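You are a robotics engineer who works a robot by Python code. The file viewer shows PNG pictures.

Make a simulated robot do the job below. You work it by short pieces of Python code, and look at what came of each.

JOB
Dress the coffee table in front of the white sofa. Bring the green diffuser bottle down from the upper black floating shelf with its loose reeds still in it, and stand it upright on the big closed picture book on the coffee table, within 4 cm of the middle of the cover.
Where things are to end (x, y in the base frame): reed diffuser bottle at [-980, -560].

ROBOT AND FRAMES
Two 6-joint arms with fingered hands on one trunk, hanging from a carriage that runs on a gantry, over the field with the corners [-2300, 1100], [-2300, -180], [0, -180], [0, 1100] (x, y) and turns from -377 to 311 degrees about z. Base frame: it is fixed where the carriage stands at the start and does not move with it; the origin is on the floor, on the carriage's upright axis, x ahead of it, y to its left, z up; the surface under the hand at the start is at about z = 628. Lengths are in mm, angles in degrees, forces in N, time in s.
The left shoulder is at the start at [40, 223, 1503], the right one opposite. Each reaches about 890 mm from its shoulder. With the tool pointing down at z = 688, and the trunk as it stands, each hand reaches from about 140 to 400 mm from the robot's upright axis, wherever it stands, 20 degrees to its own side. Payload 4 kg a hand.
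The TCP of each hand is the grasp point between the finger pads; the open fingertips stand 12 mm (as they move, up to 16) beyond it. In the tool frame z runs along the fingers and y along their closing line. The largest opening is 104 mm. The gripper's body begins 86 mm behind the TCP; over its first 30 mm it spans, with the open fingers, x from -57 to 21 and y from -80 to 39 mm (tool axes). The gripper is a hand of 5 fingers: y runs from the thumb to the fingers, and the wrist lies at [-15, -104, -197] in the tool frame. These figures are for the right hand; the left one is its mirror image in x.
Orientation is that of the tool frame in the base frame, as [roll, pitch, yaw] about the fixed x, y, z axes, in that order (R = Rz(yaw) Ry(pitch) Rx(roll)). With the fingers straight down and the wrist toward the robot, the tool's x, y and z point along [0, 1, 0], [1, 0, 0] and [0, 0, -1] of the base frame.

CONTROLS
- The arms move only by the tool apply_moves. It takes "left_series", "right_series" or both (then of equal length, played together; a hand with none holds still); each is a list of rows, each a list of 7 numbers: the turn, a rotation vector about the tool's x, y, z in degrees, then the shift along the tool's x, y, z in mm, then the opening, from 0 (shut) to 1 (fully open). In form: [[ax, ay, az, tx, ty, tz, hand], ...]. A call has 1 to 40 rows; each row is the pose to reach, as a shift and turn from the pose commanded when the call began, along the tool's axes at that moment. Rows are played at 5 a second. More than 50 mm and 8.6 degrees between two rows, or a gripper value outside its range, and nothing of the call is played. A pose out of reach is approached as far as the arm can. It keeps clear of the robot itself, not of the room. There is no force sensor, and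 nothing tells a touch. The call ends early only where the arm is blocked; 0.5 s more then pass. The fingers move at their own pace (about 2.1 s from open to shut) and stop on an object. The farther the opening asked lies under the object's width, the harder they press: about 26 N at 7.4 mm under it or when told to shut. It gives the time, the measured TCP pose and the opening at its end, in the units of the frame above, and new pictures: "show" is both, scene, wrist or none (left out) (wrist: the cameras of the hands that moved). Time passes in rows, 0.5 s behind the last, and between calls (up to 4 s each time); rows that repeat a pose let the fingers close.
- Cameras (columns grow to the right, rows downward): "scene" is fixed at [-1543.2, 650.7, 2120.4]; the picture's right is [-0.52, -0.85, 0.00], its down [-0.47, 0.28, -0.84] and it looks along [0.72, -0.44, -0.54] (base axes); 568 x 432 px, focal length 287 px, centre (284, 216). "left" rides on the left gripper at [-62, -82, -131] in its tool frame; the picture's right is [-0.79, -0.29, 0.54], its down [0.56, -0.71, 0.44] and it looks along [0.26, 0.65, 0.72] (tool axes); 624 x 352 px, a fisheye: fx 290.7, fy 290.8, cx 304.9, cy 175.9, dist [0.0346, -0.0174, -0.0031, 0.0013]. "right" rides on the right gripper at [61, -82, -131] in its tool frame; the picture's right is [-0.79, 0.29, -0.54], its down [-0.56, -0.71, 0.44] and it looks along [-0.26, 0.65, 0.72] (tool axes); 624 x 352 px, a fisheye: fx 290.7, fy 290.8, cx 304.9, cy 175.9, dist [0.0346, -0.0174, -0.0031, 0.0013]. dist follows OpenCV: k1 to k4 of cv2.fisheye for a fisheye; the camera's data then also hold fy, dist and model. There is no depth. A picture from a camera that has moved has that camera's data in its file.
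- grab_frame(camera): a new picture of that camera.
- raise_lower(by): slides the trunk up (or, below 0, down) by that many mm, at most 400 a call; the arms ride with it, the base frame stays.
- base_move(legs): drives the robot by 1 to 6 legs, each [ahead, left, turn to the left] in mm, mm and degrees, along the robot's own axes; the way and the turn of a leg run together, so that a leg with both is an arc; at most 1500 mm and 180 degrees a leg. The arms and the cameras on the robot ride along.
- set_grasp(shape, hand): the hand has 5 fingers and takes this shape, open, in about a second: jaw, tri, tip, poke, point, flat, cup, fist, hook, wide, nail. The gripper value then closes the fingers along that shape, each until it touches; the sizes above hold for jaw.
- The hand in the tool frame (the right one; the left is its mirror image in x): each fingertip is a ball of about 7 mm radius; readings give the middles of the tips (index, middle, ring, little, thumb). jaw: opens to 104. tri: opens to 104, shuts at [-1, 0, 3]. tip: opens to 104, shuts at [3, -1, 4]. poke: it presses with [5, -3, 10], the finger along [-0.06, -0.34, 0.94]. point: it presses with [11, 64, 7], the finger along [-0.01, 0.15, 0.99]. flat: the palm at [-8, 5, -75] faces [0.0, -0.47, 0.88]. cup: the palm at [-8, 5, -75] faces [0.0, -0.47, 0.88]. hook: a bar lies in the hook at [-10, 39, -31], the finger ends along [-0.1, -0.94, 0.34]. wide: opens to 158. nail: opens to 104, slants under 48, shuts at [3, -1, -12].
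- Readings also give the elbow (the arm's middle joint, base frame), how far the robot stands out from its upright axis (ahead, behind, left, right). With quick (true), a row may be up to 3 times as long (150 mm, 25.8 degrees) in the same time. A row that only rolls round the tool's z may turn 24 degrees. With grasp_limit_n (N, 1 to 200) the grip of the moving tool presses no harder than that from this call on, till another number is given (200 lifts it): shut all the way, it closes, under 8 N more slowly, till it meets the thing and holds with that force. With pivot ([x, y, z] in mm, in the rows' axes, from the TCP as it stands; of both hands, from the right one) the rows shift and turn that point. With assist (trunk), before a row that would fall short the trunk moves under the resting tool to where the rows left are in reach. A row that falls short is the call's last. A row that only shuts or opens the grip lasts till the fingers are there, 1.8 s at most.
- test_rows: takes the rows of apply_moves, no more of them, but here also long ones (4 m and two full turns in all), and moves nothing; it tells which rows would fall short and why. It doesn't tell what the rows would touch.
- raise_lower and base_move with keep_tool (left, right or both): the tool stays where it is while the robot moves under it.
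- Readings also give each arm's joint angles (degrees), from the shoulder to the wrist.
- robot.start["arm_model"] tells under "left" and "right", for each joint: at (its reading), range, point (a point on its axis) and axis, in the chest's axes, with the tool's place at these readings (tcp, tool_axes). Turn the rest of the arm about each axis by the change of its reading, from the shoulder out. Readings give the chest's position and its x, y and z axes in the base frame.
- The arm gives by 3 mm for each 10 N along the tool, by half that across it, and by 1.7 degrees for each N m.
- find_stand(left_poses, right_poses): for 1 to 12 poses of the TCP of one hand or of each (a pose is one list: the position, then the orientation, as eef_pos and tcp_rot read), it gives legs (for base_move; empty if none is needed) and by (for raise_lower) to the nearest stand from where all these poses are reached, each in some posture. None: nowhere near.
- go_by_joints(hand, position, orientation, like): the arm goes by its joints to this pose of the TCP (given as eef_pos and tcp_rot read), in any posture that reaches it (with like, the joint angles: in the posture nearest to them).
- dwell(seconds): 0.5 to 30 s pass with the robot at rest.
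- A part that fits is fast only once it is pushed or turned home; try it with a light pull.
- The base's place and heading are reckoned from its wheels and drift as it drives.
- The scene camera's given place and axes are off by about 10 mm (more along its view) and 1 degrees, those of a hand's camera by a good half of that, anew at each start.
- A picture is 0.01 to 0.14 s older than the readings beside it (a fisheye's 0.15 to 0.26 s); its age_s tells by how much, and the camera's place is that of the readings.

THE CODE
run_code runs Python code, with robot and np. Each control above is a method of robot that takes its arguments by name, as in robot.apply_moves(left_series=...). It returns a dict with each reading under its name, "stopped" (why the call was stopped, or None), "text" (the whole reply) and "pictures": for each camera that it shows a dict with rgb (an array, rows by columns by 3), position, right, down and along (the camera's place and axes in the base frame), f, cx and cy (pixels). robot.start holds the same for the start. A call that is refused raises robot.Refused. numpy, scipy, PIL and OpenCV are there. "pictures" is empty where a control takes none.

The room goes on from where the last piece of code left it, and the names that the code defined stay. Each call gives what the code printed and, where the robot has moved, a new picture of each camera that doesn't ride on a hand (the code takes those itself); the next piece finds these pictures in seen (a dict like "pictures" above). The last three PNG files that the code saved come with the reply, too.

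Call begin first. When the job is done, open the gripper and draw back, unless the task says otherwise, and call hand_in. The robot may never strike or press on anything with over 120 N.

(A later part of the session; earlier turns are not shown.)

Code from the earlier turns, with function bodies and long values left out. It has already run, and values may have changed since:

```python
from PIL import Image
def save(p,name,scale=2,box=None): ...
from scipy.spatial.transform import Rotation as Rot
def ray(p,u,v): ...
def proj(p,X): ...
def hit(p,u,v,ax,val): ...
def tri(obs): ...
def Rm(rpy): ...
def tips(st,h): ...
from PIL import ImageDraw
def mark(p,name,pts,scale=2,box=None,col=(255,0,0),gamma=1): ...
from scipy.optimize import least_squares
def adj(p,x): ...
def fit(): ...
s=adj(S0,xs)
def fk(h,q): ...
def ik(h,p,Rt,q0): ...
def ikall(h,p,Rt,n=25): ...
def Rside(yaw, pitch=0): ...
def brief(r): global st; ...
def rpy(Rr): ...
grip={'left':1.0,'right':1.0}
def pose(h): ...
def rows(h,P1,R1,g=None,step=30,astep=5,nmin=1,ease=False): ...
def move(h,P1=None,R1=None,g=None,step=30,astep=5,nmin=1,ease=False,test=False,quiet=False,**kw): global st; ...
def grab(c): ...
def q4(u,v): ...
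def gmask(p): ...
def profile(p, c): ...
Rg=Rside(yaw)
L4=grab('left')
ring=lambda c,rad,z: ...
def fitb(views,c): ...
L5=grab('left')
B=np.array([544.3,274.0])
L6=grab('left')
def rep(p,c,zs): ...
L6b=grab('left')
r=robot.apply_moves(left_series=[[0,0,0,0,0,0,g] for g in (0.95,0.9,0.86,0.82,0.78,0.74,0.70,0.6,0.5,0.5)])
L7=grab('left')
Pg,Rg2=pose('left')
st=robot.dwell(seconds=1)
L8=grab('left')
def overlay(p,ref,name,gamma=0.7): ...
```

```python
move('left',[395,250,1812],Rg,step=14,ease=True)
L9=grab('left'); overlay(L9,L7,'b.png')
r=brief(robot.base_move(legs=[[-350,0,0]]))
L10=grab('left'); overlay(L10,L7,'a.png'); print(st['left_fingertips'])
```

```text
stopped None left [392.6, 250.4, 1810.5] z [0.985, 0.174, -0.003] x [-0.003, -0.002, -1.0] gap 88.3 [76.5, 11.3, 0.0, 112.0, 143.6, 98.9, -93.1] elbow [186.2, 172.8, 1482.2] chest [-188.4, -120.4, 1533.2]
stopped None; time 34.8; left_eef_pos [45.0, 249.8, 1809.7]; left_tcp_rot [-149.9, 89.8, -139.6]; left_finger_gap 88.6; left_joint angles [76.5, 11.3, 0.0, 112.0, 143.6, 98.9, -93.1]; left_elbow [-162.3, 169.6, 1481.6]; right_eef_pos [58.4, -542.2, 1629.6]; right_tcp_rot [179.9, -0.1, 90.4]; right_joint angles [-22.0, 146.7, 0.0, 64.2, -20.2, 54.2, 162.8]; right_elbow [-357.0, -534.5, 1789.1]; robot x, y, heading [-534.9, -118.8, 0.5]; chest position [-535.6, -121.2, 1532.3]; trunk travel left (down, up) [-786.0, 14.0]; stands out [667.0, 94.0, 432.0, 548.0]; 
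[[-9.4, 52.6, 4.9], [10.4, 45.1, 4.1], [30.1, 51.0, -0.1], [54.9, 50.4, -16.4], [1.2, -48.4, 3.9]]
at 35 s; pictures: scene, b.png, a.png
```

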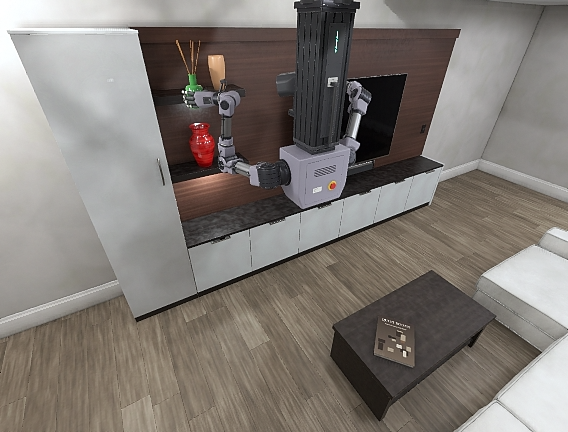

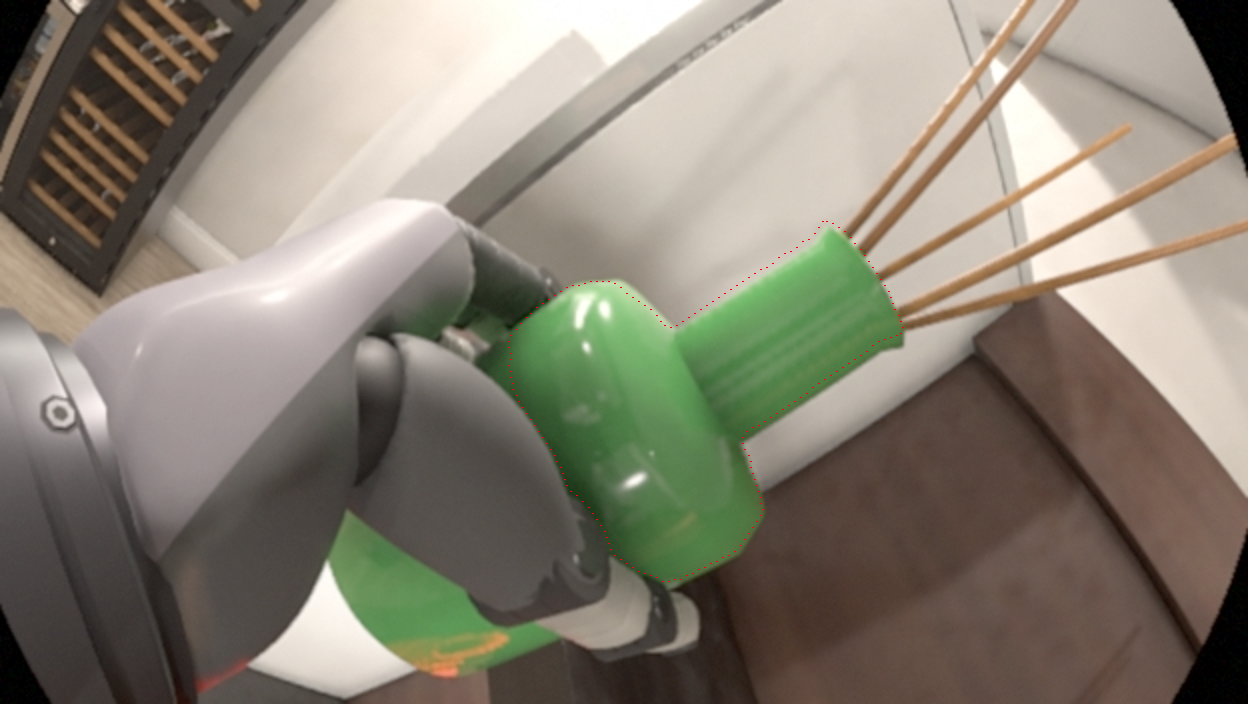

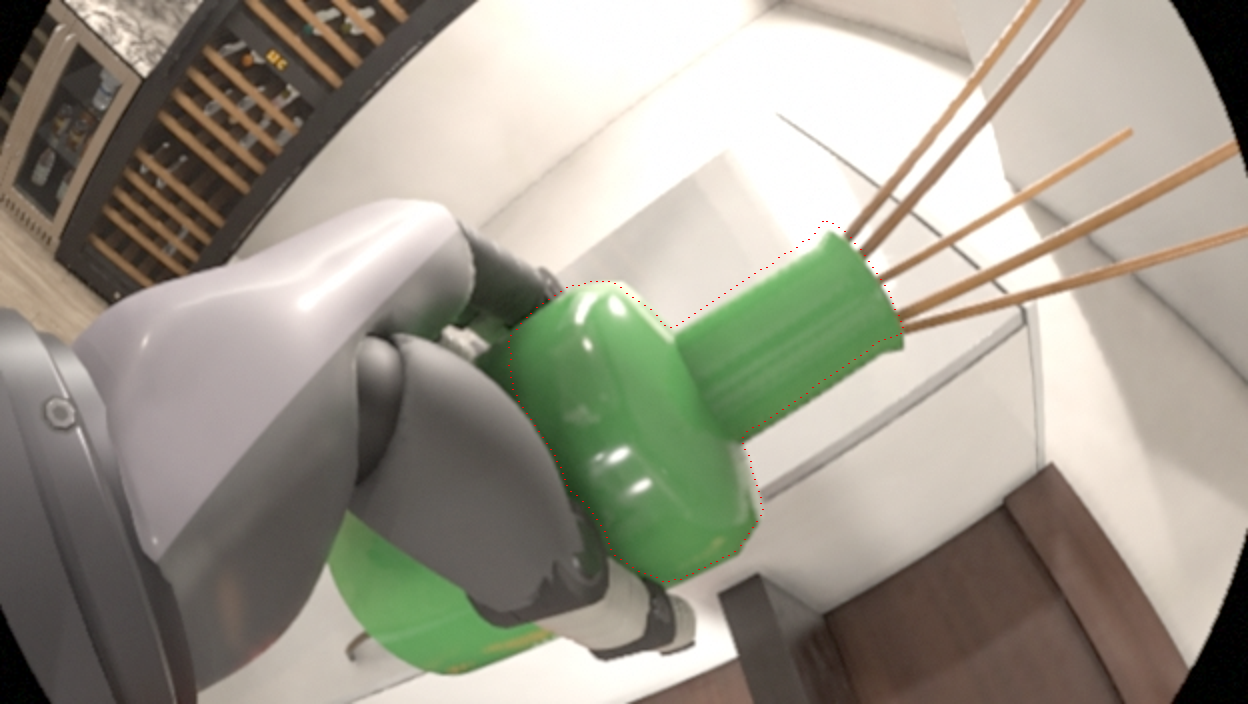

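```python
# bottle profile (height above base, radius)
prof=np.array([(0,35),(2,38.5),(6,41),(50,41.4),(94,41.3),(99,39.5),(104,35),(106.5,27),(109,18),(113,16.6),(153,16.1),(158,17.2)])
def inhand(p,stt,x0=None):
    Pl=np.array(stt['left_eef_pos']); Rl=Rm(stt['left_tcp_rot'])
    pts=gmask(p); pts=pts[(pts[:,0]>290)&(pts[:,1]<282)]
    pts=pts[(pts[:,1]<200)|(pts[:,0]>350)]
    rr=[ray(p,u,v) for u,v in pts]
    o=Rl.T@(rr[0][0]-Pl); D=np.array([Rl.T@d for _,d in rr])
    hs=np.linspace(60,158,197); rs=np.interp(hs,prof[:,0],prof[:,1])
    def f(x):
        a=np.array([-1,x[3],x[4]]); a/=np.linalg.norm(a); b=x[:3]
        # least radial gap between ray and the solid over height
        ts=np.linspace(90,220,521); X=o+ts[None,:,None]*D[:,None,:]-b
        h=X@a; rad=np.linalg.norm(X-h[...,None]*a,axis=2)
        Q=np.stack([h,rad],-1).reshape(-1,2)
        from scipy.ndimage import map_coordinates
        sd=map_coordinates(SDF,[(Q[:,0]+60)*4,Q[:,1]*4],order=1,mode='nearest').reshape(h.shape)
        return sd.min(1)
    r=least_squares(f,[71,2,-6,0,0] if x0 is None else x0,loss='soft_l1',f_scale=0.4,x_scale=[1,1,1,.01,.01],diff_step=None)
    x=r.x; a=np.array([-1,x[3],x[4]]); a/=np.linalg.norm(a)
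    print('base in tool',x[:3],'tilt in tool y,z deg',np.degrees(x[3:]),'rms',np.sqrt(np.mean(r.fun**2)).round(2),'| base',Pl+Rl@x[:3],'world tilt',np.degrees((Rl@a)[:2]))
    return x[:3],a
from scipy.ndimage import distance_transform_edt as edt
hh=np.arange(-60,240,.25); r_=np.arange(0,150,.25)
ins=(r_[None,:]<=np.interp(hh,prof[:,0],prof[:,1])[:,None])&(hh[:,None]>=0)&(hh[:,None]<=158)
SDF=(edt(~ins)-edt(ins))/4
def stof(P_,R_): return {'left_eef_pos':P_,'left_tcp_rot':rpy(R_)}
inhand(L7,stof(Pg,Rg2)); inhand(L10,st)
c=np.array(st['chest position'])
t=move('left',c+[570,380,-150],Rside(15),test=True)
if 'every row' in t['text']:
    move('left',c+[570,380,-150],Rside(15),step=22,ease=True)
    L11=grab('left'); inhand(L11,st); overlay(L11,L7,'a.png')
```

```text
base in tool [ 70.5   0.4 -11.6] tilt in tool y,z deg [1.3 2.9] rms 0.39 | base [ 538.3  274.1 1716.7] world tilt [2.9 1.9]
base in tool [ 69.7  -2.6 -17.9] tilt in tool y,z deg [0.9 6. ] rms 0.68 | base [  27.7  243.9 1740. ] world tilt [5.9 2.1]
every row is in reach
left fingertips at the last pose, as now bent (base frame): [[26.0, 310.0, 1393.0], [27.0, 303.0, 1373.0], [21.0, 308.0, 1353.0], [6.0, 303.0, 1329.0], [50.0, 213.0, 1382.0]]
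stopped None left [34.1, 258.2, 1382.9] z [0.967, 0.255, -0.004] x [-0.003, -0.004, -1.0] gap 87.3 [11.2, 10.2, 0.0, 125.7, 127.4, 70.0, -50.3] elbow [-399.5, 165.0, 1204.6] chest [-535.6, -121.2, 1532.4]
base in tool [ 71.2   2.8 -12. ] tilt in tool y,z deg [-0.8  3.1] rms 0.32 | base [  21.6  257.6 1311.8] world tilt [3.3 0.3]
at 41 s; pictures: scene, a.png
```

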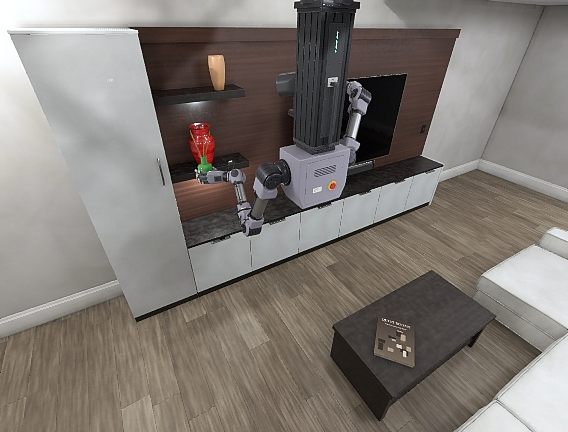

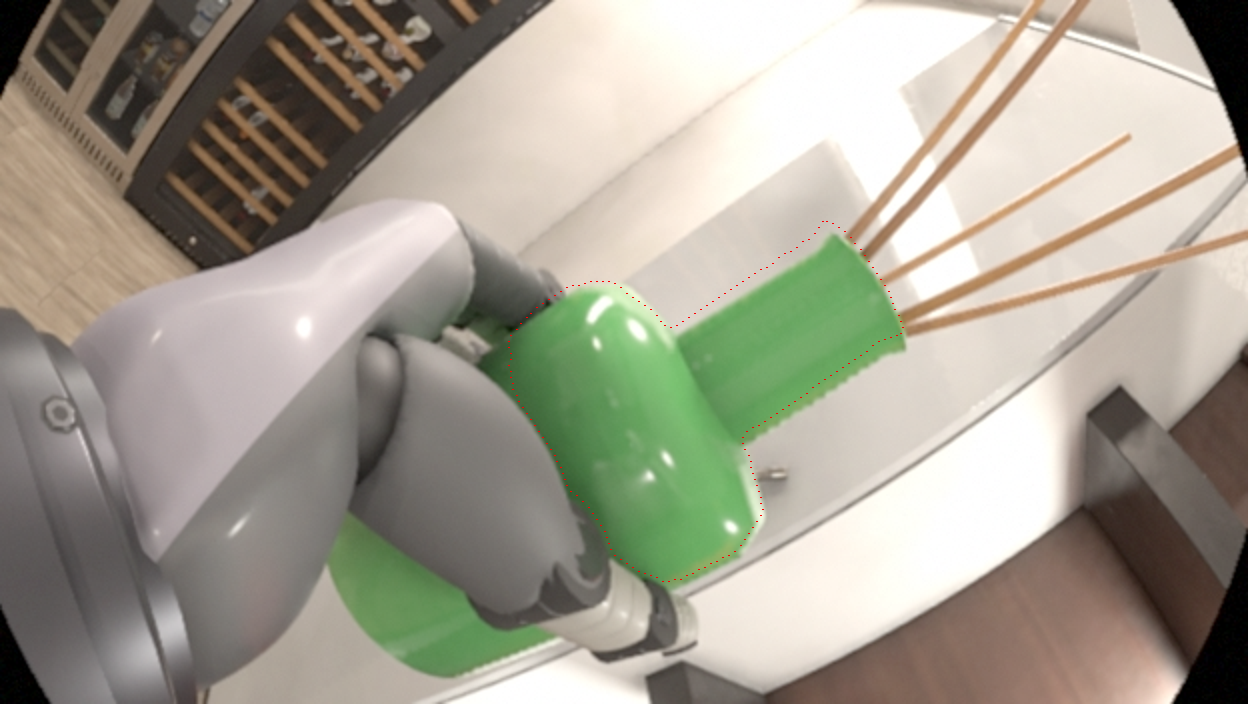

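```python
r=brief(robot.raise_lower(by=-300))
r=brief(robot.base_move(legs=[[0,70,-55]]))
L12=grab('left'); inhand(L12,st); overlay(L12,L11,'a.png')
```

```text
stopped None; time 45.8; left_eef_pos [33.1, 259.8, 1085.1]; left_tcp_rot [-128.9, 89.7, -114.0]; left_finger_gap 87.2; left_joint angles [11.2, 10.0, 0.0, 125.5, 127.0, 69.7, -50.0]; left_elbow [-404.2, 162.7, 908.6]; right_eef_pos [57.9, -542.9, 1329.6]; right_tcp_rot [179.9, -0.1, 90.4]; right_joint angles [-21.9, 146.6, 0.0, 64.5, -20.3, 54.0, 162.8]; right_elbow [-357.0, -533.7, 1490.7]; robot x, y, heading [-534.9, -118.8, 0.5]; chest position [-536.0, -120.9, 1234.7]; trunk travel left (down, up) [-486.0, 314.0]; stands out [667.0, 94.0, 438.0, 548.0]; 
stopped None; time 49.2; left_eef_pos [132.8, -310.0, 1082.7]; left_tcp_rot [-130.2, 89.7, -170.2]; left_finger_gap 87.6; left_joint angles [11.1, 9.8, 0.0, 125.4, 126.8, 69.6, -50.0]; left_elbow [-199.2, -8.3, 908.7]; right_eef_pos [-509.4, -789.7, 1329.8]; right_tcp_rot [179.8, -0.2, 35.6]; right_joint angles [-22.0, 146.5, 0.0, 64.5, -20.3, 53.9, 162.8]; right_elbow [-738.0, -442.3, 1489.9]; robot x, y, heading [-506.0, -60.9, -54.3]; chest position [-505.1, -61.6, 1233.6]; trunk travel left (down, up) [-488.0, 312.0]; stands out [667.0, 94.0, 437.0, 549.0]; 
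base in tool [71.4  2.9 -5.3] tilt in tool y,z deg [-1.4 -0. ] rms 0.45 | base [ 130.2 -304.4 1011.3] world tilt [-0.6 -1. ]
at 49 s; pictures: scene, a.png
```

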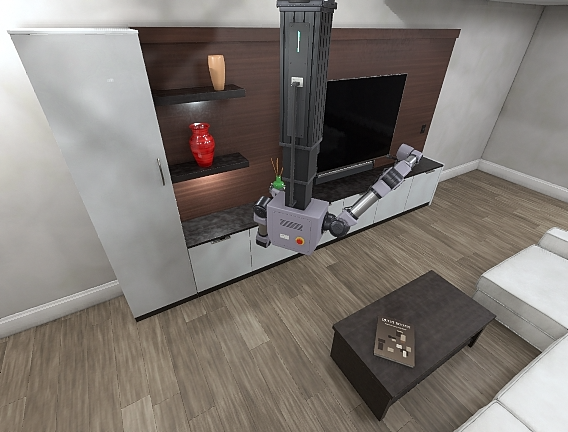

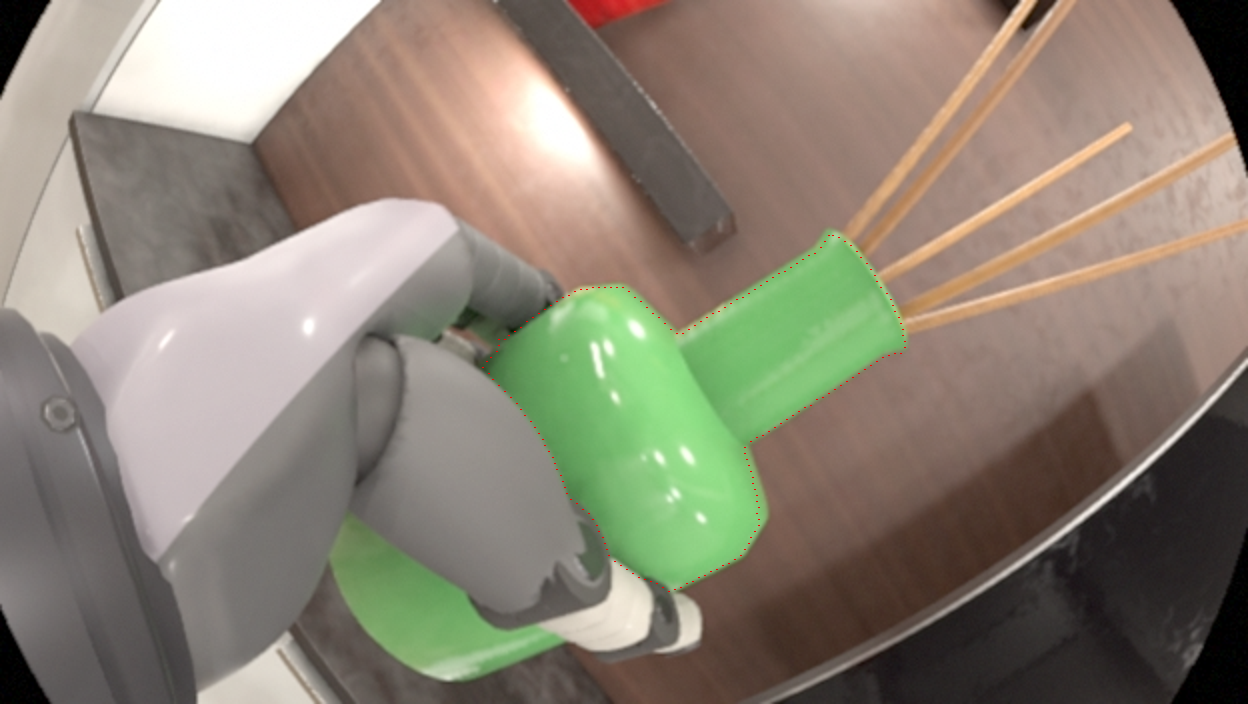

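```python
r=brief(robot.base_move(legs=[[0,0,-58]]))
Ra=grab('right'); save(Ra,'a.png',2)
r=brief(robot.base_move(legs=[[0,0,-22]]))
Rb=grab('right'); save(Rb,'b.png',2)
```

```text
stopped None; time 52.9; left_eef_pos [-387.2, -736.6, 1082.3]; left_tcp_rot [-107.8, 89.7, 153.4]; left_finger_gap 87.5; left_joint angles [11.1, 9.8, 0.0, 125.4, 126.8, 69.6, -50.0]; left_elbow [-298.3, -298.1, 908.2]; right_eef_pos [-1131.2, -435.3, 1328.8]; right_tcp_rot [179.9, -0.2, -23.4]; right_joint angles [-22.0, 146.5, 0.0, 64.5, -20.4, 53.9, 162.8]; right_elbow [-952.7, -59.0, 1488.6]; robot x, y, heading [-509.1, -64.2, -113.6]; chest position [-505.0, -61.5, 1233.6]; trunk travel left (down, up) [-488.0, 312.0]; stands out [667.0, 94.0, 437.0, 549.0]; 
stopped None; time 55.1; left_eef_pos [-649.3, -732.1, 1082.5]; left_tcp_rot [-141.2, 89.7, 97.9]; left_finger_gap 87.5; left_joint angles [11.1, 9.8, 0.0, 125.4, 126.8, 69.6, -50.0]; left_elbow [-403.7, -356.1, 907.6]; right_eef_pos [-1226.4, -172.8, 1327.6]; right_tcp_rot [179.8, -0.1, -45.3]; right_joint angles [-22.0, 146.5, 0.0, 64.5, -20.4, 53.9, 162.8]; right_elbow [-921.2, 110.6, 1487.1]; robot x, y, heading [-502.2, -63.0, -135.5]; chest position [-505.0, -61.5, 1233.6]; trunk travel left (down, up) [-488.0, 312.0]; stands out [667.0, 94.0, 437.0, 549.0];
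at 55 s; pictures: scene, a.png, b.png
```

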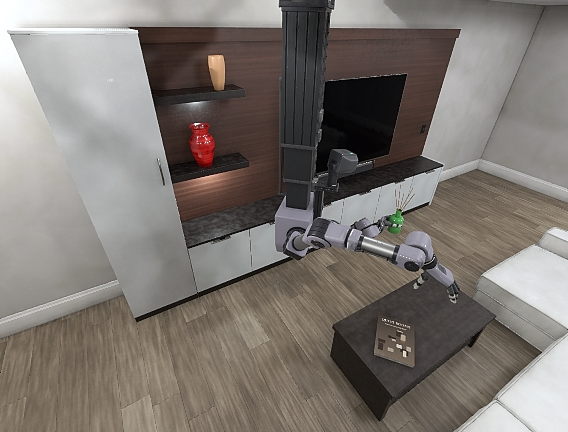

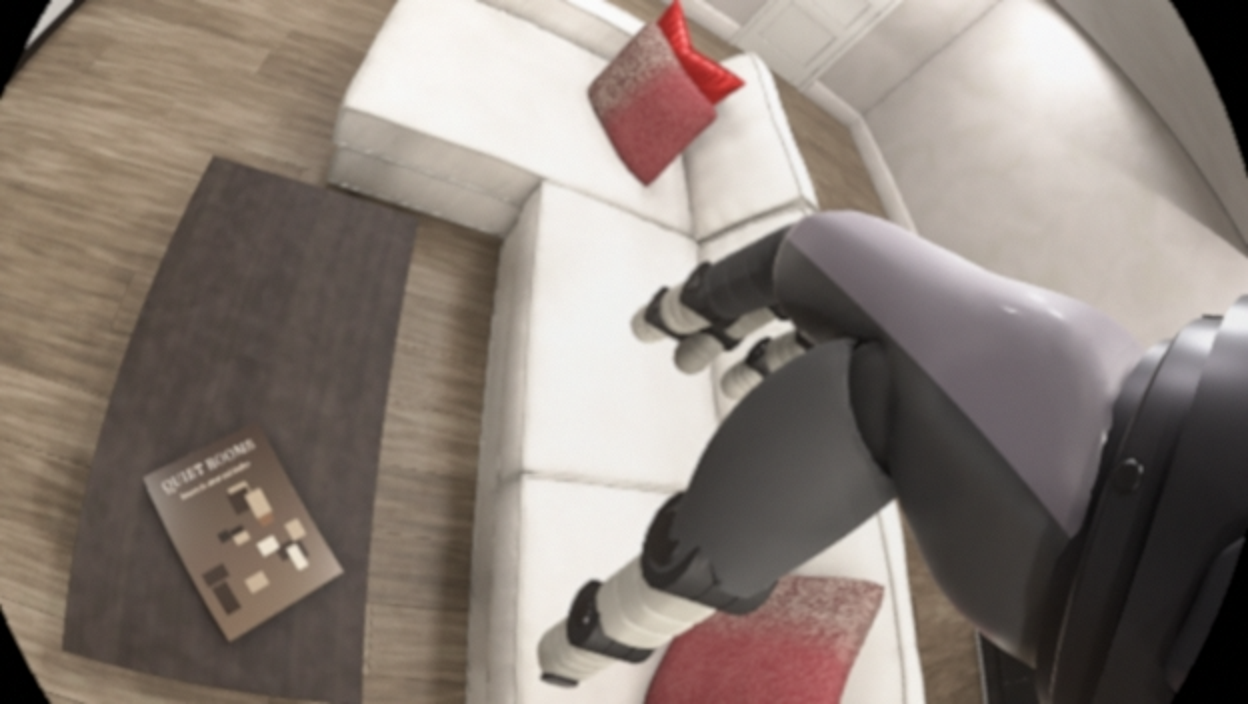

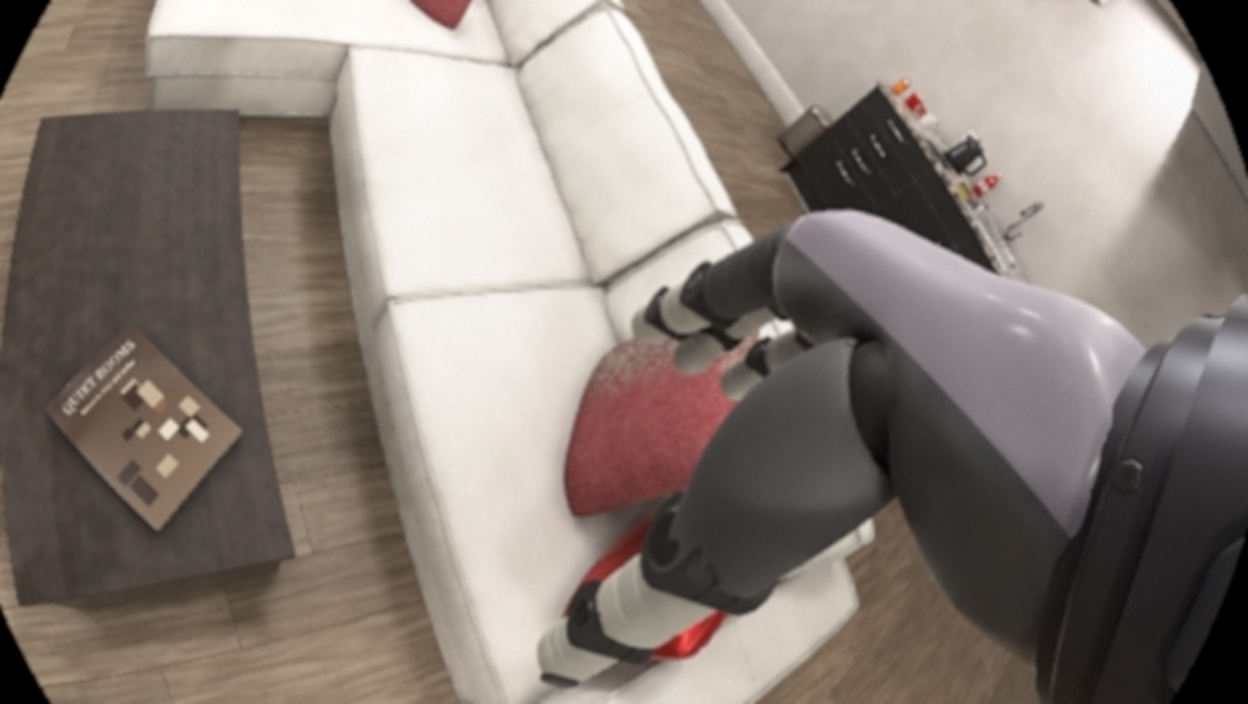

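```python
h2=lambda u,v:(u/2-.5,v/2-.5)
ca=[(144,478),(254,423),(343,571),(229,640)]; cb=[(46,408),(134,328),(241,432),(158,529)]
cs=[(320+291/5-.5,255+305/5-.5),(320+470/5-.5,255+338/5-.5),(320+472/5-.5,255+553/5-.5),(320+270/5-.5,255+490/5-.5)]
C=[]
for a,b,c_ in zip(ca,cb,cs):
    X,e=tri([(Ra,*h2(*a)),(Rb,*h2(*b))]); C.append(X); print(X,e,tri([(Ra,*h2(*a)),(Rb,*h2(*b)),(s,*c_)]))
C=np.array(C); print(C.mean(0),[np.linalg.norm(C[i]-C[i-1]).round() for i in range(4)])
for a,b in [((213,156),(41,118)),((418,217),(238,110)),((63,650),(19,604))]: print(tri([(Ra,*h2(*a)),(Rb,*h2(*b))]))
```

```text
[-804.6 -619.7  385. ] [1.9, 1.9] (array([-791. , -625. ,  357.2]), [5.5, 10.1, 14.7])
[-984.5 -788.8  325.4] [4.7, 4.7] (array([-986.6, -738.6,  432.4]), [10.1, 16.1, 14.6])
[-1185.3  -527.8   368.4] [0.7, 0.7] (array([-1175.8,  -515.5,   407.5]), [8.7, 6.7, 12.9])
[-995.3 -376.9  375.8] [2.3, 2.3] (array([-989.9, -372.9,  388.2]), [5.2, 9.3, 14.1])
[-992.4 -578.3  363.6] [np.float64(309.0), np.float64(254.0), np.float64(332.0), np.float64(243.0)]
(array([ -694.8, -1390.7,   350.4]), [2.1, 2.1])
(array([-1245.5, -1431.2,   310.2]), [0.9, 0.9])
(array([-691.5, -293.1,  359. ]), [1.1, 1.1])
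at 55 s; pictures: none, as the robot has not moved
```

```python
r=brief(robot.base_move(legs=[[0,0,-32]]))
r=brief(robot.raise_lower(by=-370))
L13=grab('left'); inhand(L13,st); overlay(L13,L11,'a.png')
Rc=grab('right'); save(Rc,'b.png',2)
ch=np.array(st['chest position']); CA=np.array(st['chest axes']).T; print(st['chest axes'])
Pr,Rr_=pose('right'); print(ch+CA@fk('right',st['right_joint angles'])[0],Pr)
camR=Rr_.T@np.stack([Rc['right'],Rc['down'],Rc['along']],1); camP=Rr_.T@(Rc['position']-Pr)
def campose(P_,R_):
    q=dict(Rc); A=R_@camR; q.update(position=P_+R_@camP,right=A[:,0],down=A[:,1],along=A[:,2]); return q
for Pq in ([-1100,-130,600],[-1150,-150,560],[-1050,-100,600],[-1150,-100,700]):
  for yw in (-20,-40,-60):
    Rq=Rm([180,0,yw]); cam=campose(np.array(Pq,float),Rq)
    q,e=ik('right',CA.T@(Pq-ch),CA.T@Rq,st['right_joint angles'])
    print(Pq,yw,proj(cam,[-980,-560,400]),q,round(e,1),(ch+fk('right',q)[2][[3,5]]@CA.T).round().tolist())
```

```text
stopped None; time 57.7; left_eef_pos [-983.1, -552.2, 1082.9]; left_tcp_rot [-122.6, 89.6, 84.5]; left_finger_gap 87.6; left_joint angles [11.1, 9.8, 0.0, 125.4, 126.8, 69.6, -50.0]; left_elbow [-575.9, -369.3, 910.3]; right_eef_pos [-1174.9, 226.5, 1328.1]; right_tcp_rot [179.8, 0.0, -77.5]; right_joint angles [-22.0, 146.5, 0.0, 64.5, -20.4, 53.9, 162.8]; right_elbow [-765.1, 302.0, 1490.1]; robot x, y, heading [-508.7, -63.4, -167.8]; chest position [-504.9, -61.5, 1233.6]; trunk travel left (down, up) [-488.0, 312.0]; stands out [667.0, 94.0, 437.0, 549.0]; 
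stopped None; time 62.8; left_eef_pos [-982.4, -553.4, 713.5]; left_tcp_rot [-136.5, 89.7, 70.5]; left_finger_gap 87.6; left_joint angles [11.0, 9.9, 0.0, 125.3, 126.8, 69.5, -49.8]; left_elbow [-577.4, -366.0, 537.5]; right_eef_pos [-1175.2, 225.1, 958.1]; right_tcp_rot [179.8, 0.0, -77.5]; right_joint angles [-21.9, 146.6, 0.0, 64.7, -20.4, 53.7, 162.9]; right_elbow [-766.5, 301.8, 1119.9]; robot x, y, heading [-508.7, -63.4, -167.8]; chest position [-505.1, -62.1, 866.4]; trunk travel left (down, up) [-118.0, 682.0]; stands out [667.0, 94.0, 438.0, 548.0]; 
base in tool [ 71.  -2. -10.] tilt in tool y,z deg [1.4 4.2] rms 0.42 | base [-974.2 -546.7  642.5] world tilt [-3.2 -3.4]
[[-0.9765, -0.2154, -0.0002], [0.2154, -0.9765, -0.0001], [-0.0002, -0.0002, 1.0]]
[-1174.3   225.3   960. ] [-1175.2   225.1   958.1]
[-1100, -130, 600] -20 [194.2  27.1] [-43.4 147.    0.  115.5  57.5  27.9  42.9] 192.9 [[-848.0, 283.0, 1055.0], [-1038.0, 180.0, 817.0]]
[-1100, -130, 600] -40 [112.9  21.2] [-40.3 147.    0.  116.   54.6  19.9  63.9] 206.0 [[-838.0, 285.0, 1067.0], [-1036.0, 175.0, 839.0]]
[-1100, -130, 600] -60 [27.6 43.7] [-43.2 147.    0.  122.4 -32.1 -25.6 166.5] 185.2 [[-847.0, 283.0, 1056.0], [-927.0, 126.0, 797.0]]
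[-1150, -150, 560] -20 [172.8   5.7] [-49.8 147.    0.  109.2  61.6  32.6  37.4] 234.4 [[-867.0, 278.0, 1030.0], [-1059.0, 199.0, 784.0]]
[-1150, -150, 560] -40 [85.4  6.5] [-47.9 147.    0.  109.8  65.2  26.6  51.3] 245.6 [[-862.0, 279.0, 1037.0], [-1060.0, 201.0, 796.0]]
[-1150, -150, 560] -60 [-4.2 40.2] [-48.8 147.    0.  116.6 -38.2 -28.8 172. ] 227.8 [[-864.0, 279.0, 1034.0], [-943.0, 138.0, 766.0]]
[-1050, -100, 600] -20 [221.1  29. ] [-41.5 147.    0.  120.6  57.3  23.9  42.8] 154.2 [[-842.0, 284.0, 1063.0], [-1016.0, 169.0, 818.0]]
[-1050, -100, 600] -40 [141.2  14.5] [-43.  147.    0.  125.2 -43.2 -24.7 160.4] 146.8 [[-847.0, 283.0, 1057.0], [-903.0, 126.0, 792.0]]
[-1050, -100, 600] -60 [54.6 25.9] [-42.8 147.    0.  126.6 -27.6 -25.9 161.2] 142.1 [[-846.0, 283.0, 1058.0], [-911.0, 119.0, 798.0]]
[-1150, -100, 700] -20 [163.6  47.8] [-36.1 147.    0.  109.8  45.2  28.9  60. ] 167.3 [[-823.0, 288.0, 1082.0], [-1057.0, 179.0, 891.0]]
[-1150, -100, 700] -40 [86.  50.9] [-32.8 147.    0.  111.9  41.1  18.9  81. ] 172.1 [[-810.0, 291.0, 1093.0], [-1045.0, 171.0, 910.0]]
[-1150, -100, 700] -60 [ 8.8 82.7] [-30.6 147.    0.  119.1 -16.1 -10.4 154.5] 172.1 [[-802.0, 293.0, 1099.0], [-965.0, 128.0, 886.0]]
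at 63 s; pictures: scene, a.png, b.png
```

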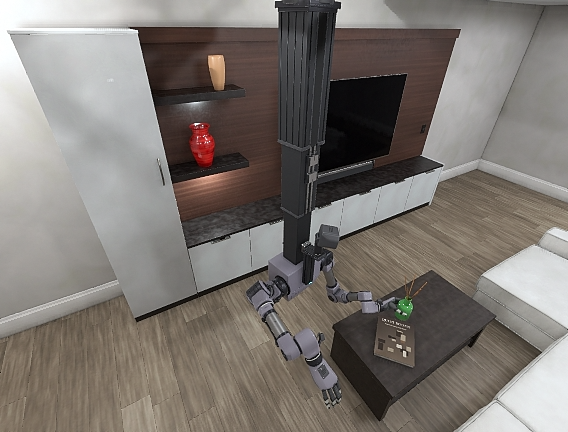

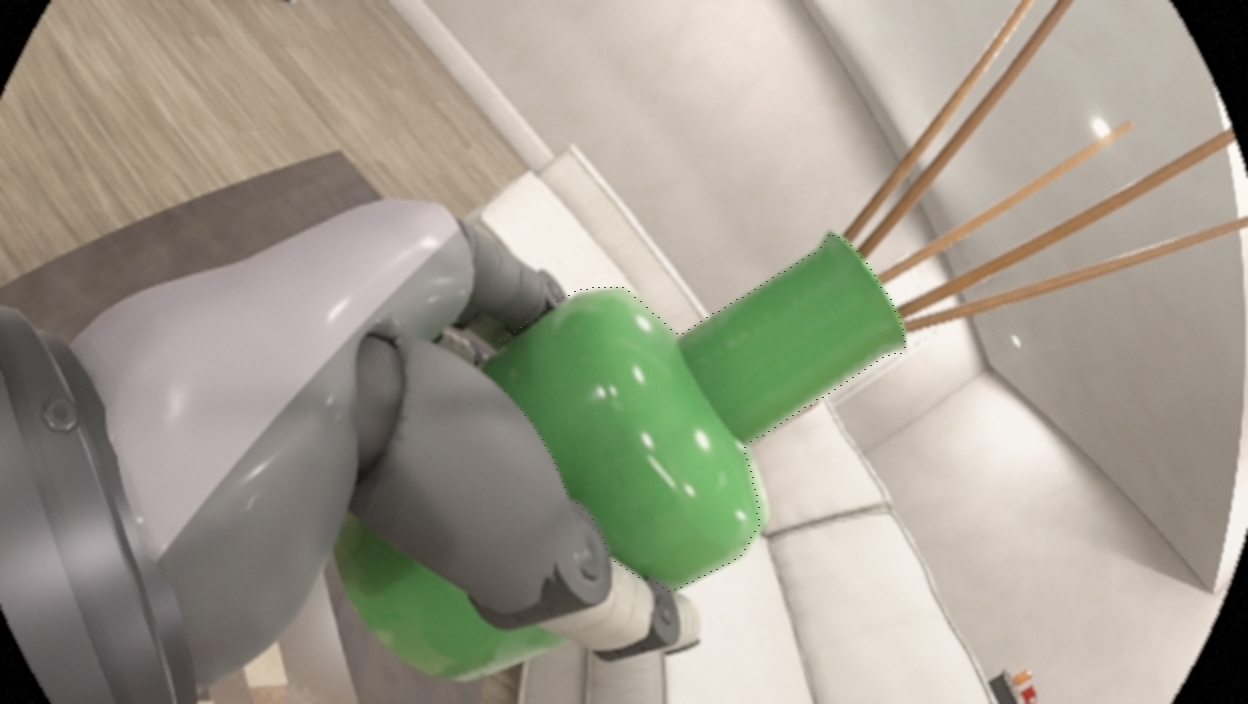

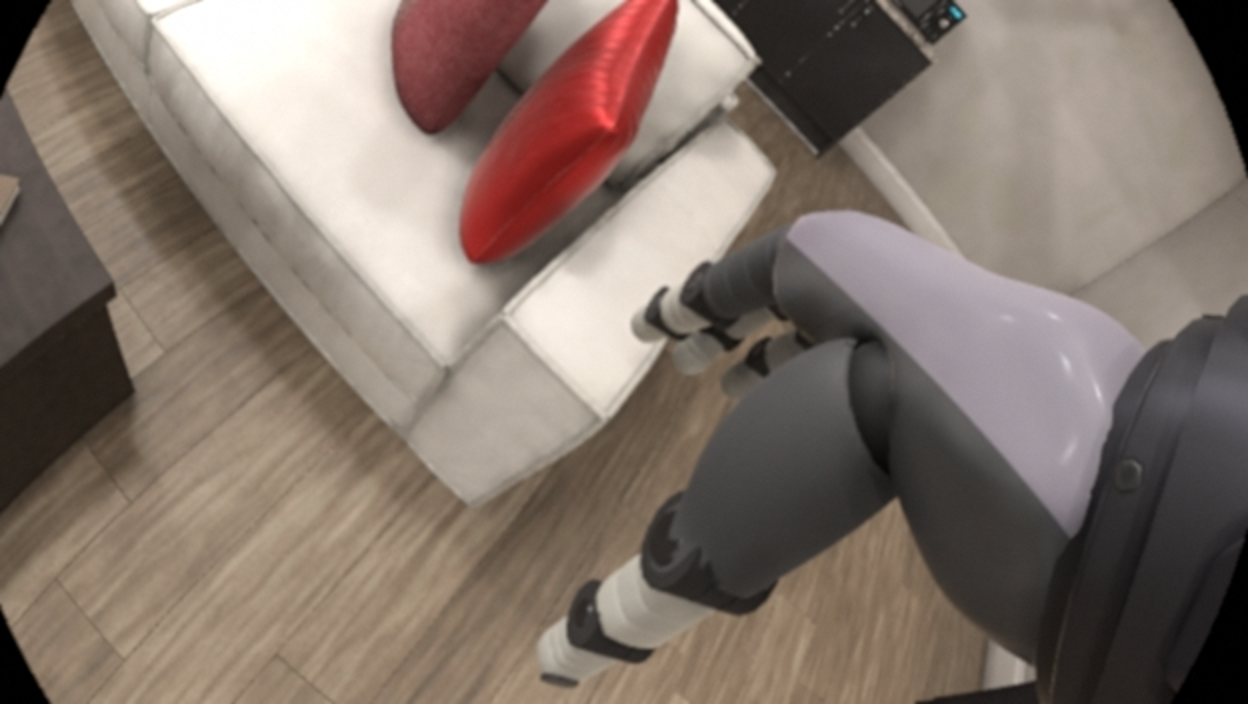

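```python
def lookpose(cpos,tgt,uv,roll):
    cam0=campose(np.zeros(3),np.eye(3)); _,dt=ray(cam0,*uv)
    dw=np.array(tgt,float)-cpos; dw/=np.linalg.norm(dw)
    # zero roll: tool z as far down as may be
    Rr=Rot.align_vectors([dw,[0,0,-1]],[dt,[0,0,1]],weights=[np.inf,1])[0].as_matrix()
    Rr=Rot.from_rotvec(dw*np.radians(roll)).as_matrix()@Rr
    return np.array(cpos,float)-Rr@camP,Rr
cands=[]
for cpos in ([-1100,-100,600],[-1150,-50,600],[-1050,50,620]):
  for roll in (-60,-30,0,30):
    Pq,Rq=lookpose(np.array(cpos,float),[-980,-560,430],(200,150),roll)
    for q in ikall('right',CA.T@(Pq-ch),CA.T@Rq,8):
        cands.append((Pq,Rq,q))
        print(len(cands)-1,cpos,roll,Pq,Rq[:,2].round(2).tolist(),q,(ch+fk('right',q)[2][[3,5]]@CA.T).round().tolist())
```

```text
0 [-1100, -100, 600] -60 [-1107.8  -269.    601.6] [-0.31, -0.78, -0.55] [  47.5   -7.2    0.    42.2 -109.1   85.9   37.7] [[-849.0, 47.0, 658.0], [-1137.0, -65.0, 688.0]]
1 [-1100, -100, 600] -60 [-1107.8  -269.    601.6] [-0.31, -0.78, -0.55] [  44.9  -12.2    0.    67.9   66.1  -92.1 -119.8] [[-829.0, 21.0, 649.0], [-1137.0, -65.0, 688.0]]
2 [-1100, -100, 600] -30 [-1131.1  -263.8   570.9] [-0.12, -0.66, -0.74] [ 52.8 -10.1   0.   49.7  66.9 -85.7 -99.4] [[-860.0, 26.0, 685.0], [-1169.0, -65.0, 666.0]]
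3 [-1100, -100, 600] -30 [-1131.1  -263.8   570.9] [-0.12, -0.66, -0.74] [  57.2   -6.     0.    19.6 -106.9   79.7   55.1] [[-881.0, 47.0, 706.0], [-1169.0, -65.0, 666.0]]
4 [-1150, -50, 600] -60 [-1146.6  -219.    607.6] [-0.25, -0.82, -0.52] [  59.    -1.3    0.    19.9 -103.2   91.3   25.2] [[-894.0, 73.0, 715.0], [-1191.0, -14.0, 686.0]]
5 [-1150, -50, 600] -60 [-1146.6  -219.    607.6] [-0.25, -0.82, -0.52] [  54.5   -4.1    0.    51.    76.5  -95.4 -128.4] [[-877.0, 59.0, 692.0], [-1191.0, -14.0, 686.0]]
6 [-1050, 50, 620] -60 [-1081.5  -116.    628.6] [-0.41, -0.75, -0.52] [ 31.1   8.6   0.   74.7 -94.9  88.9  53.4] [[-800.0, 154.0, 591.0], [-1082.0, 94.0, 706.0]]
7 [-1050, 50, 620] -60 [-1081.5  -116.    628.6] [-0.41, -0.75, -0.52] [  29.1    7.     0.    99.8   83.5  -90.9 -103.6] [[-789.0, 147.0, 583.0], [-1083.0, 94.0, 706.0]]
8 [-1050, 50, 620] -30 [-1103.7  -108.9   597.4] [-0.21, -0.67, -0.71] [ 35.    8.9   0.   63.8 -96.2  86.6  76.2] [[-818.0, 152.0, 605.0], [-1113.0, 97.0, 684.0]]
9 [-1050, 50, 620] -30 [-1103.7  -108.9   597.4] [-0.21, -0.67, -0.71] [ 32.8   7.    0.   89.4  81.  -89.  -80.4] [[-807.0, 143.0, 596.0], [-1113.0, 97.0, 684.0]]
10 [-1050, 50, 620] 0 [-1107.    -97.7   560.3] [0.07, -0.61, -0.79] [ 34.1   7.5   0.   80.9  78.8 -87.7 -57.6] [[-813.0, 145.0, 601.0], [-1129.0, 106.0, 651.0]]
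11 [-1050, 50, 620] 0 [-1107.    -97.7   560.3] [0.07, -0.61, -0.79] [ 36.5   9.7   0.   54.8 -97.7  84.9  98.7] [[-825.0, 155.0, 612.0], [-1129.0, 106.0, 651.0]]
12 [-1050, 50, 620] 30 [-1090.7   -85.5   527.2] [0.36, -0.6, -0.71] [ 32.4   8.2   0.   77.   77.1 -87.3 -33.1] [[-806.0, 150.0, 595.0], [-1126.0, 117.0, 615.0]]
at 63 s; pictures: none, as the robot has not moved
```

```python
Pq,Rq,q=cands[11]
Pv=Pq+[0,60,60]
qv,e=ik('right',CA.T@(Pv-ch),CA.T@Rq,q); print(qv,e)
q0=np.array(st['right_joint angles'])
for t in np.linspace(0,1,7):
    f=fk('right',q0+(qv-q0)*t); print(ch+CA@f[0],ch+CA@f[2][3])
try:
    r=brief(robot.go_by_joints(hand='right',position=Pv.tolist(),orientation=rpy(Rq),like=qv.tolist()))
    st=robot.dwell(seconds=0.5)
    Rd=grab('right'); save(Rd,'a.png',2)
except robot.Refused as ex: print(ex)
```

```text
[ 37.5  17.2   0.   62.1 -91.8  89.7 106.6] 2.052230913194122e-13
[-1174.3   225.3   960. ] [-765.2  302.8 1121.7]
[-1128.5   358.8   919.5] [-722.   407.  1053.4]
[-1091.7   421.6   825.3] [-696.7  466.7  945.4]
[-1080.6   401.8   714. ] [-701.3  471.9  822.4]
[-1093.3   304.    625.6] [-735.3  421.7  713.3]
[-1111.2   147.6   590.4] [-786.2  324.8  642.5]
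[-1107.    -37.7   620.3] [-833.   198.   623.9]
stopped None; time 67.5; left_eef_pos [-983.0, -552.7, 714.0]; left_tcp_rot [-129.2, 89.6, 77.8]; left_finger_gap 87.6; left_joint angles [11.1, 9.9, 0.0, 125.3, 126.8, 69.6, -49.9]; left_elbow [-575.6, -366.6, 540.5]; right_eef_pos [-1106.3, -38.7, 620.3]; right_tcp_rot [142.4, -5.5, -0.6]; right_joint angles [37.5, 17.1, 0.0, 62.3, -91.8, 89.6, 107.1]; right_elbow [-830.5, 200.7, 621.8]; robot x, y, heading [-508.7, -63.4, -167.8]; chest position [-504.2, -61.4, 865.0]; trunk travel left (down, up) [-118.0, 682.0]; stands out [656.0, 94.0, 437.0, 424.0];
at 68 s; pictures: scene, a.png
```

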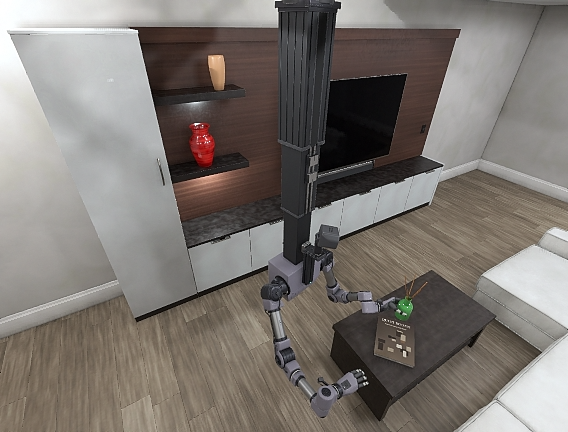

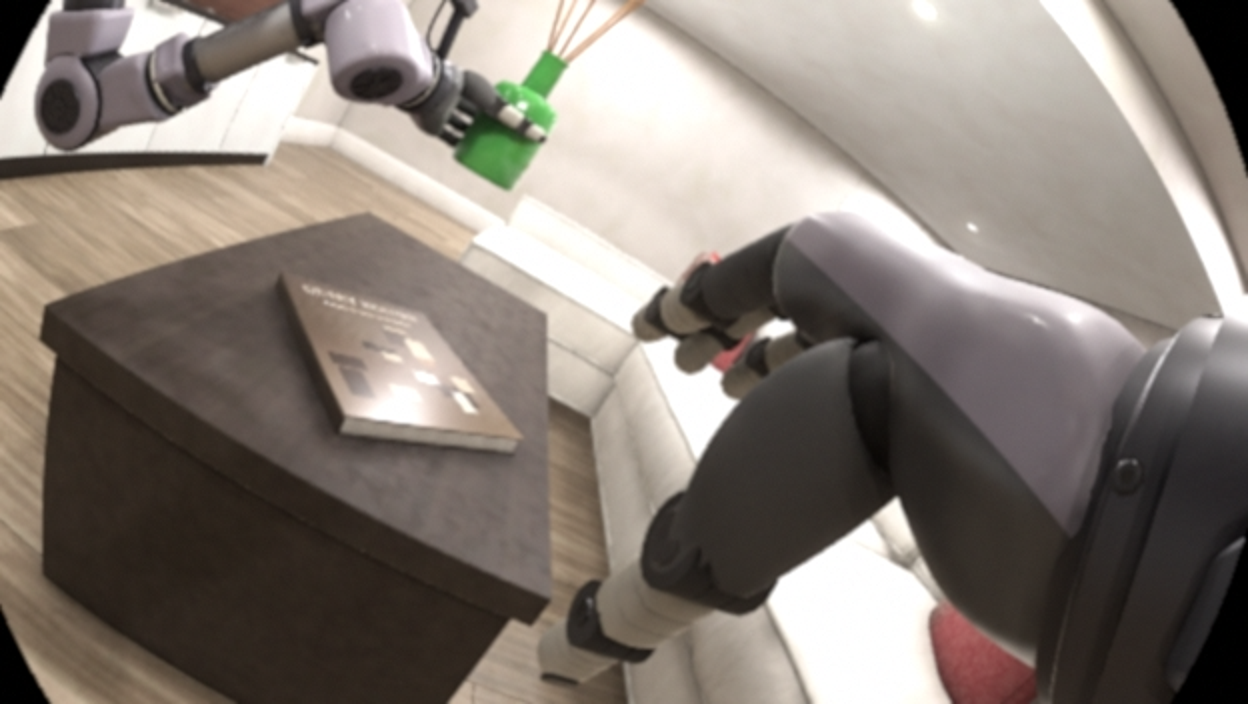

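```python
save(Rd,'b.png',6,(125,125,275,240))
cd=[(283,274),(424,313),(522,436),(344,417)]
C=[]
for a,b,d_ in zip(ca,cb,cd):
    X,e=tri([(Ra,*h2(*a)),(Rb,*h2(*b)),(Rd,*h2(*d_))]); C.append(X); print(X,e)
C=np.array(C); print(C.mean(0),[np.linalg.norm(C[i]-C[i-1]).round() for i in range(4)])
Pw,Rw=lookpose(np.array([-1060,-60,540.]),[-980,-560,450],(215,150),0); print(Pw,Rw[:,2])
t=move('right',Pw,Rw,test=True)
if 'every row' in t['text']:
    move('right',Pw,Rw); st=robot.dwell(seconds=0.5); Re=grab('right'); mark(Re,'a.png',list(C)+[C.mean(0)])
```

```text
[-809.1 -613.2  405.5] [2.2, 3.5, 1.5]
[-991.7 -751.2  410.1] [8.9, 9.8, 1.9]
[-1179.4  -519.5   407.4] [3.7, 5.8, 4.7]
[-996.  -374.5  402.5] [2.5, 5.0, 3.0]
[-994.1 -564.6  406.4] [np.float64(303.0), np.float64(229.0), np.float64(298.0), np.float64(234.0)]
[-1103.2  -218.2   498.3] [ 0.1 -0.7 -0.7]
every row is in reach
right fingertips at the last pose, as now bent (base frame): [[-1090.0, -260.0, 537.0], [-1111.0, -264.0, 536.0], [-1132.0, -264.0, 538.0], [-1158.0, -251.0, 547.0], [-1106.0, -176.0, 457.0]]
stopped None right [-1102.2, -216.9, 497.9] z [0.106, -0.685, -0.721] x [0.994, 0.103, 0.049] gap 103.7 [47.6, -2.5, 0.0, 19.9, -97.2, 78.7, 71.7] elbow [-855.9, 74.9, 656.1] chest [-504.1, -61.5, 865.0]
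at 71 s; pictures: scene, b.png, a.png
```

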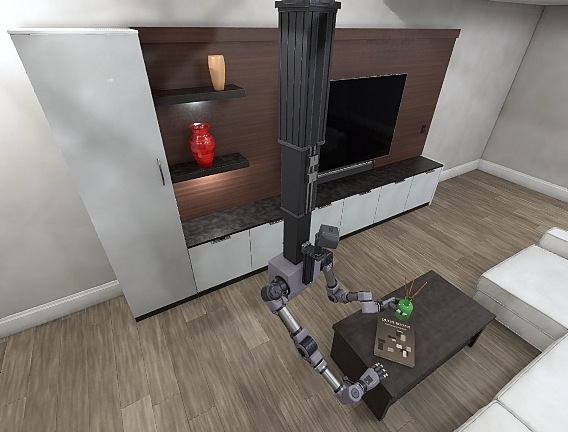

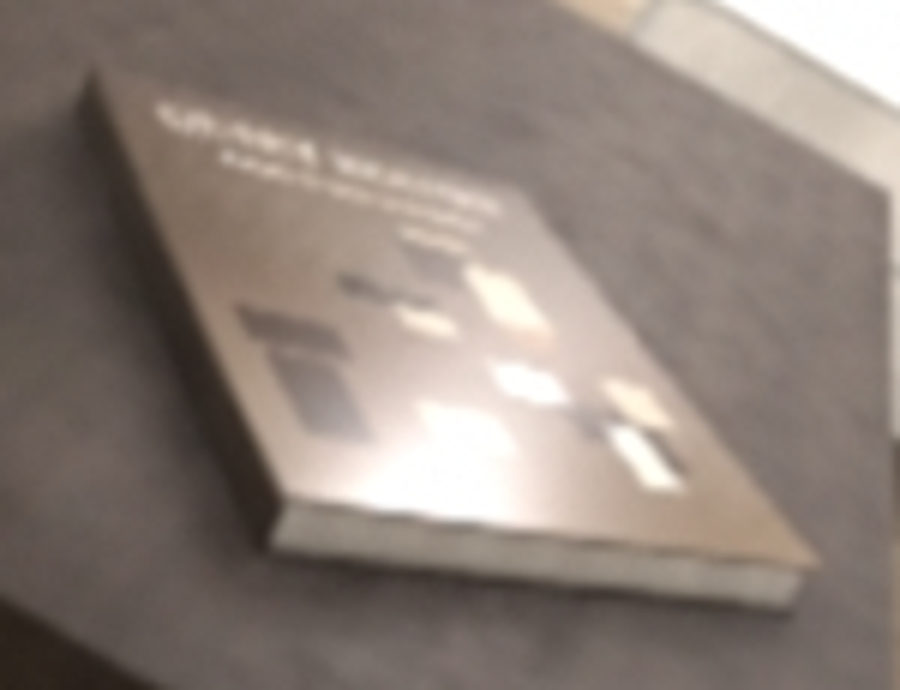

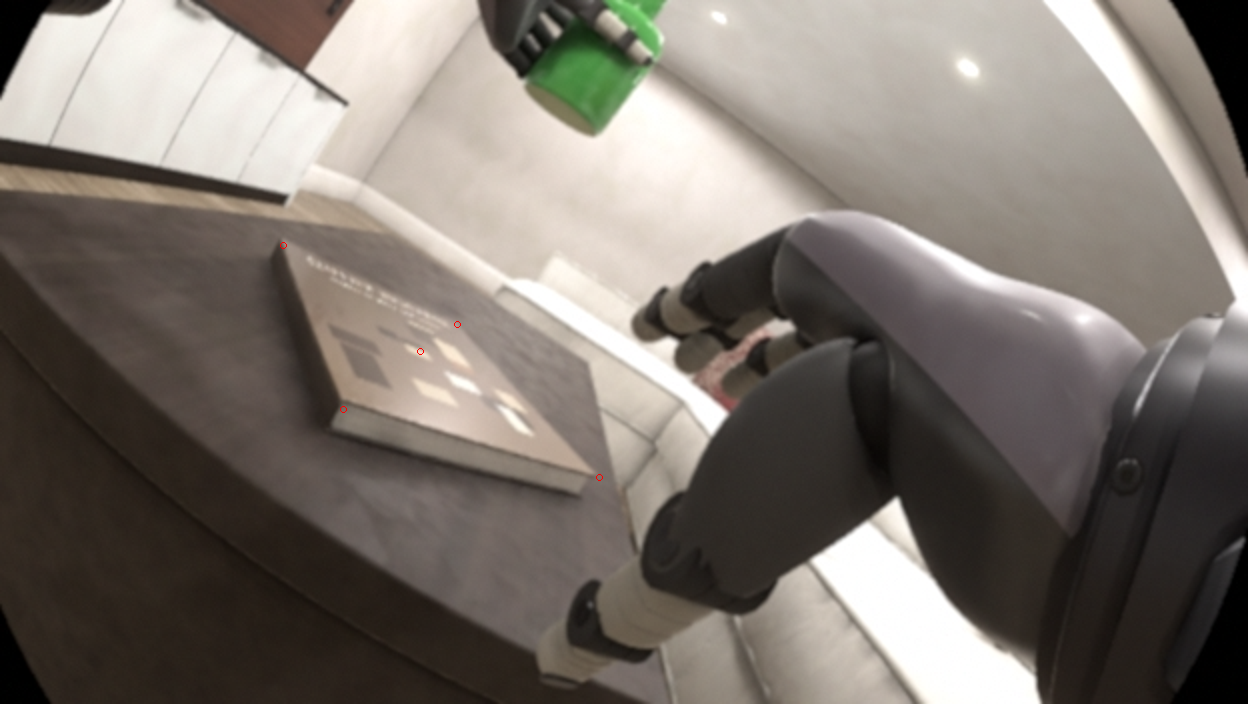

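```python
save(Re,'b.png',6,(125,105,315,260))
ce=[(282,241),(452,322),(596,477),(340,402)]
def radj(p,w):
    q=dict(p); A=np.stack([p['right'],p['down'],p['along']],1)@Rot.from_rotvec(np.radians(w[:3])).as_matrix()
    q.update(right=A[:,0],down=A[:,1],along=A[:,2],position=p['position']+A@w[3:6]); return q
def corners(x):
    a=np.radians(x[3]); e1=np.array([np.cos(a),np.sin(a),0]); e2=np.array([-np.sin(a),np.cos(a),0])
    return [x[:3]+i*x[4]/2*e1+j*x[5]/2*e2 for i,j in((1,-1),(-1,-1),(-1,1),(1,1))]
def fb(x):
    o=[]
    for p,cc in((Ra,ca),(Rb,cb),(Rd,cd),(Re,ce)):
        for X,uv in zip(corners(x),cc): o+=list(proj(radj(p,x[6:]),X)-h2(*uv))
    return np.r_[o,x[6:9]/0.6,x[9:]/5]
r=least_squares(fb,[-990,-560,405,38,230,300,0,0,0,0,0,0.]); xb=r.x; print(xb.round(2).tolist(),r.fun)
Pl,Rl=pose('left')
t=move('left',[-989,-563,575],Rl,test=True)
if 'every row' in t['text']:
    move('left',[-989,-563,575],Rl,step=14,ease=True); st=robot.dwell(seconds=0.5)
    Rf=grab('right'); L14=grab('left'); inhand(L14,st); save(Rf,'a.png',4,(100,0,400,260))
```

```text
[-984.55, -561.3, 402.61, 38.5, 231.98, 304.12, -0.13, -0.42, -0.13, -2.63, -0.07, -2.49] [ 0.6  0.3  1.7  0.6 -0.6  0.9  0.9  0.2  0.1  0.5 -1.2 -1.8 -0.3 -0.2
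 -0.2 -0.1 -0.3 -0.8 -1.1 -0.   0.3  1.1  0.9 -1.  -0.8  0.1  0.9  0.5
 -0.9 -0.1 -0.  -0.  -0.2 -0.7 -0.2 -0.5 -0.  -0.5]
every row is in reach
left fingertips at the last pose, as now bent (base frame): [[-971.0, -610.0, 584.0], [-973.0, -605.0, 564.0], [-966.0, -608.0, 544.0], [-954.0, -599.0, 521.0], [-1014.0, -523.0, 574.0]]
stopped None left [-988.8, -563.0, 572.4] z [-0.89, -0.456, -0.002] x [0.0, 0.003, -1.0] gap 87.6 [4.4, 6.1, 0.0, 107.9, 112.3, 56.7, -26.9] elbow [-544.8, -334.7, 525.1] chest [-504.3, -61.5, 865.0]
base in tool [68.9 -1.1 -8.5] tilt in tool y,z deg [1.6 4.5] rms 0.39 | base [-981.2 -557.6  503.8] world tilt [-3.3 -3.8]
at 76 s; pictures: scene, b.png, a.png
```

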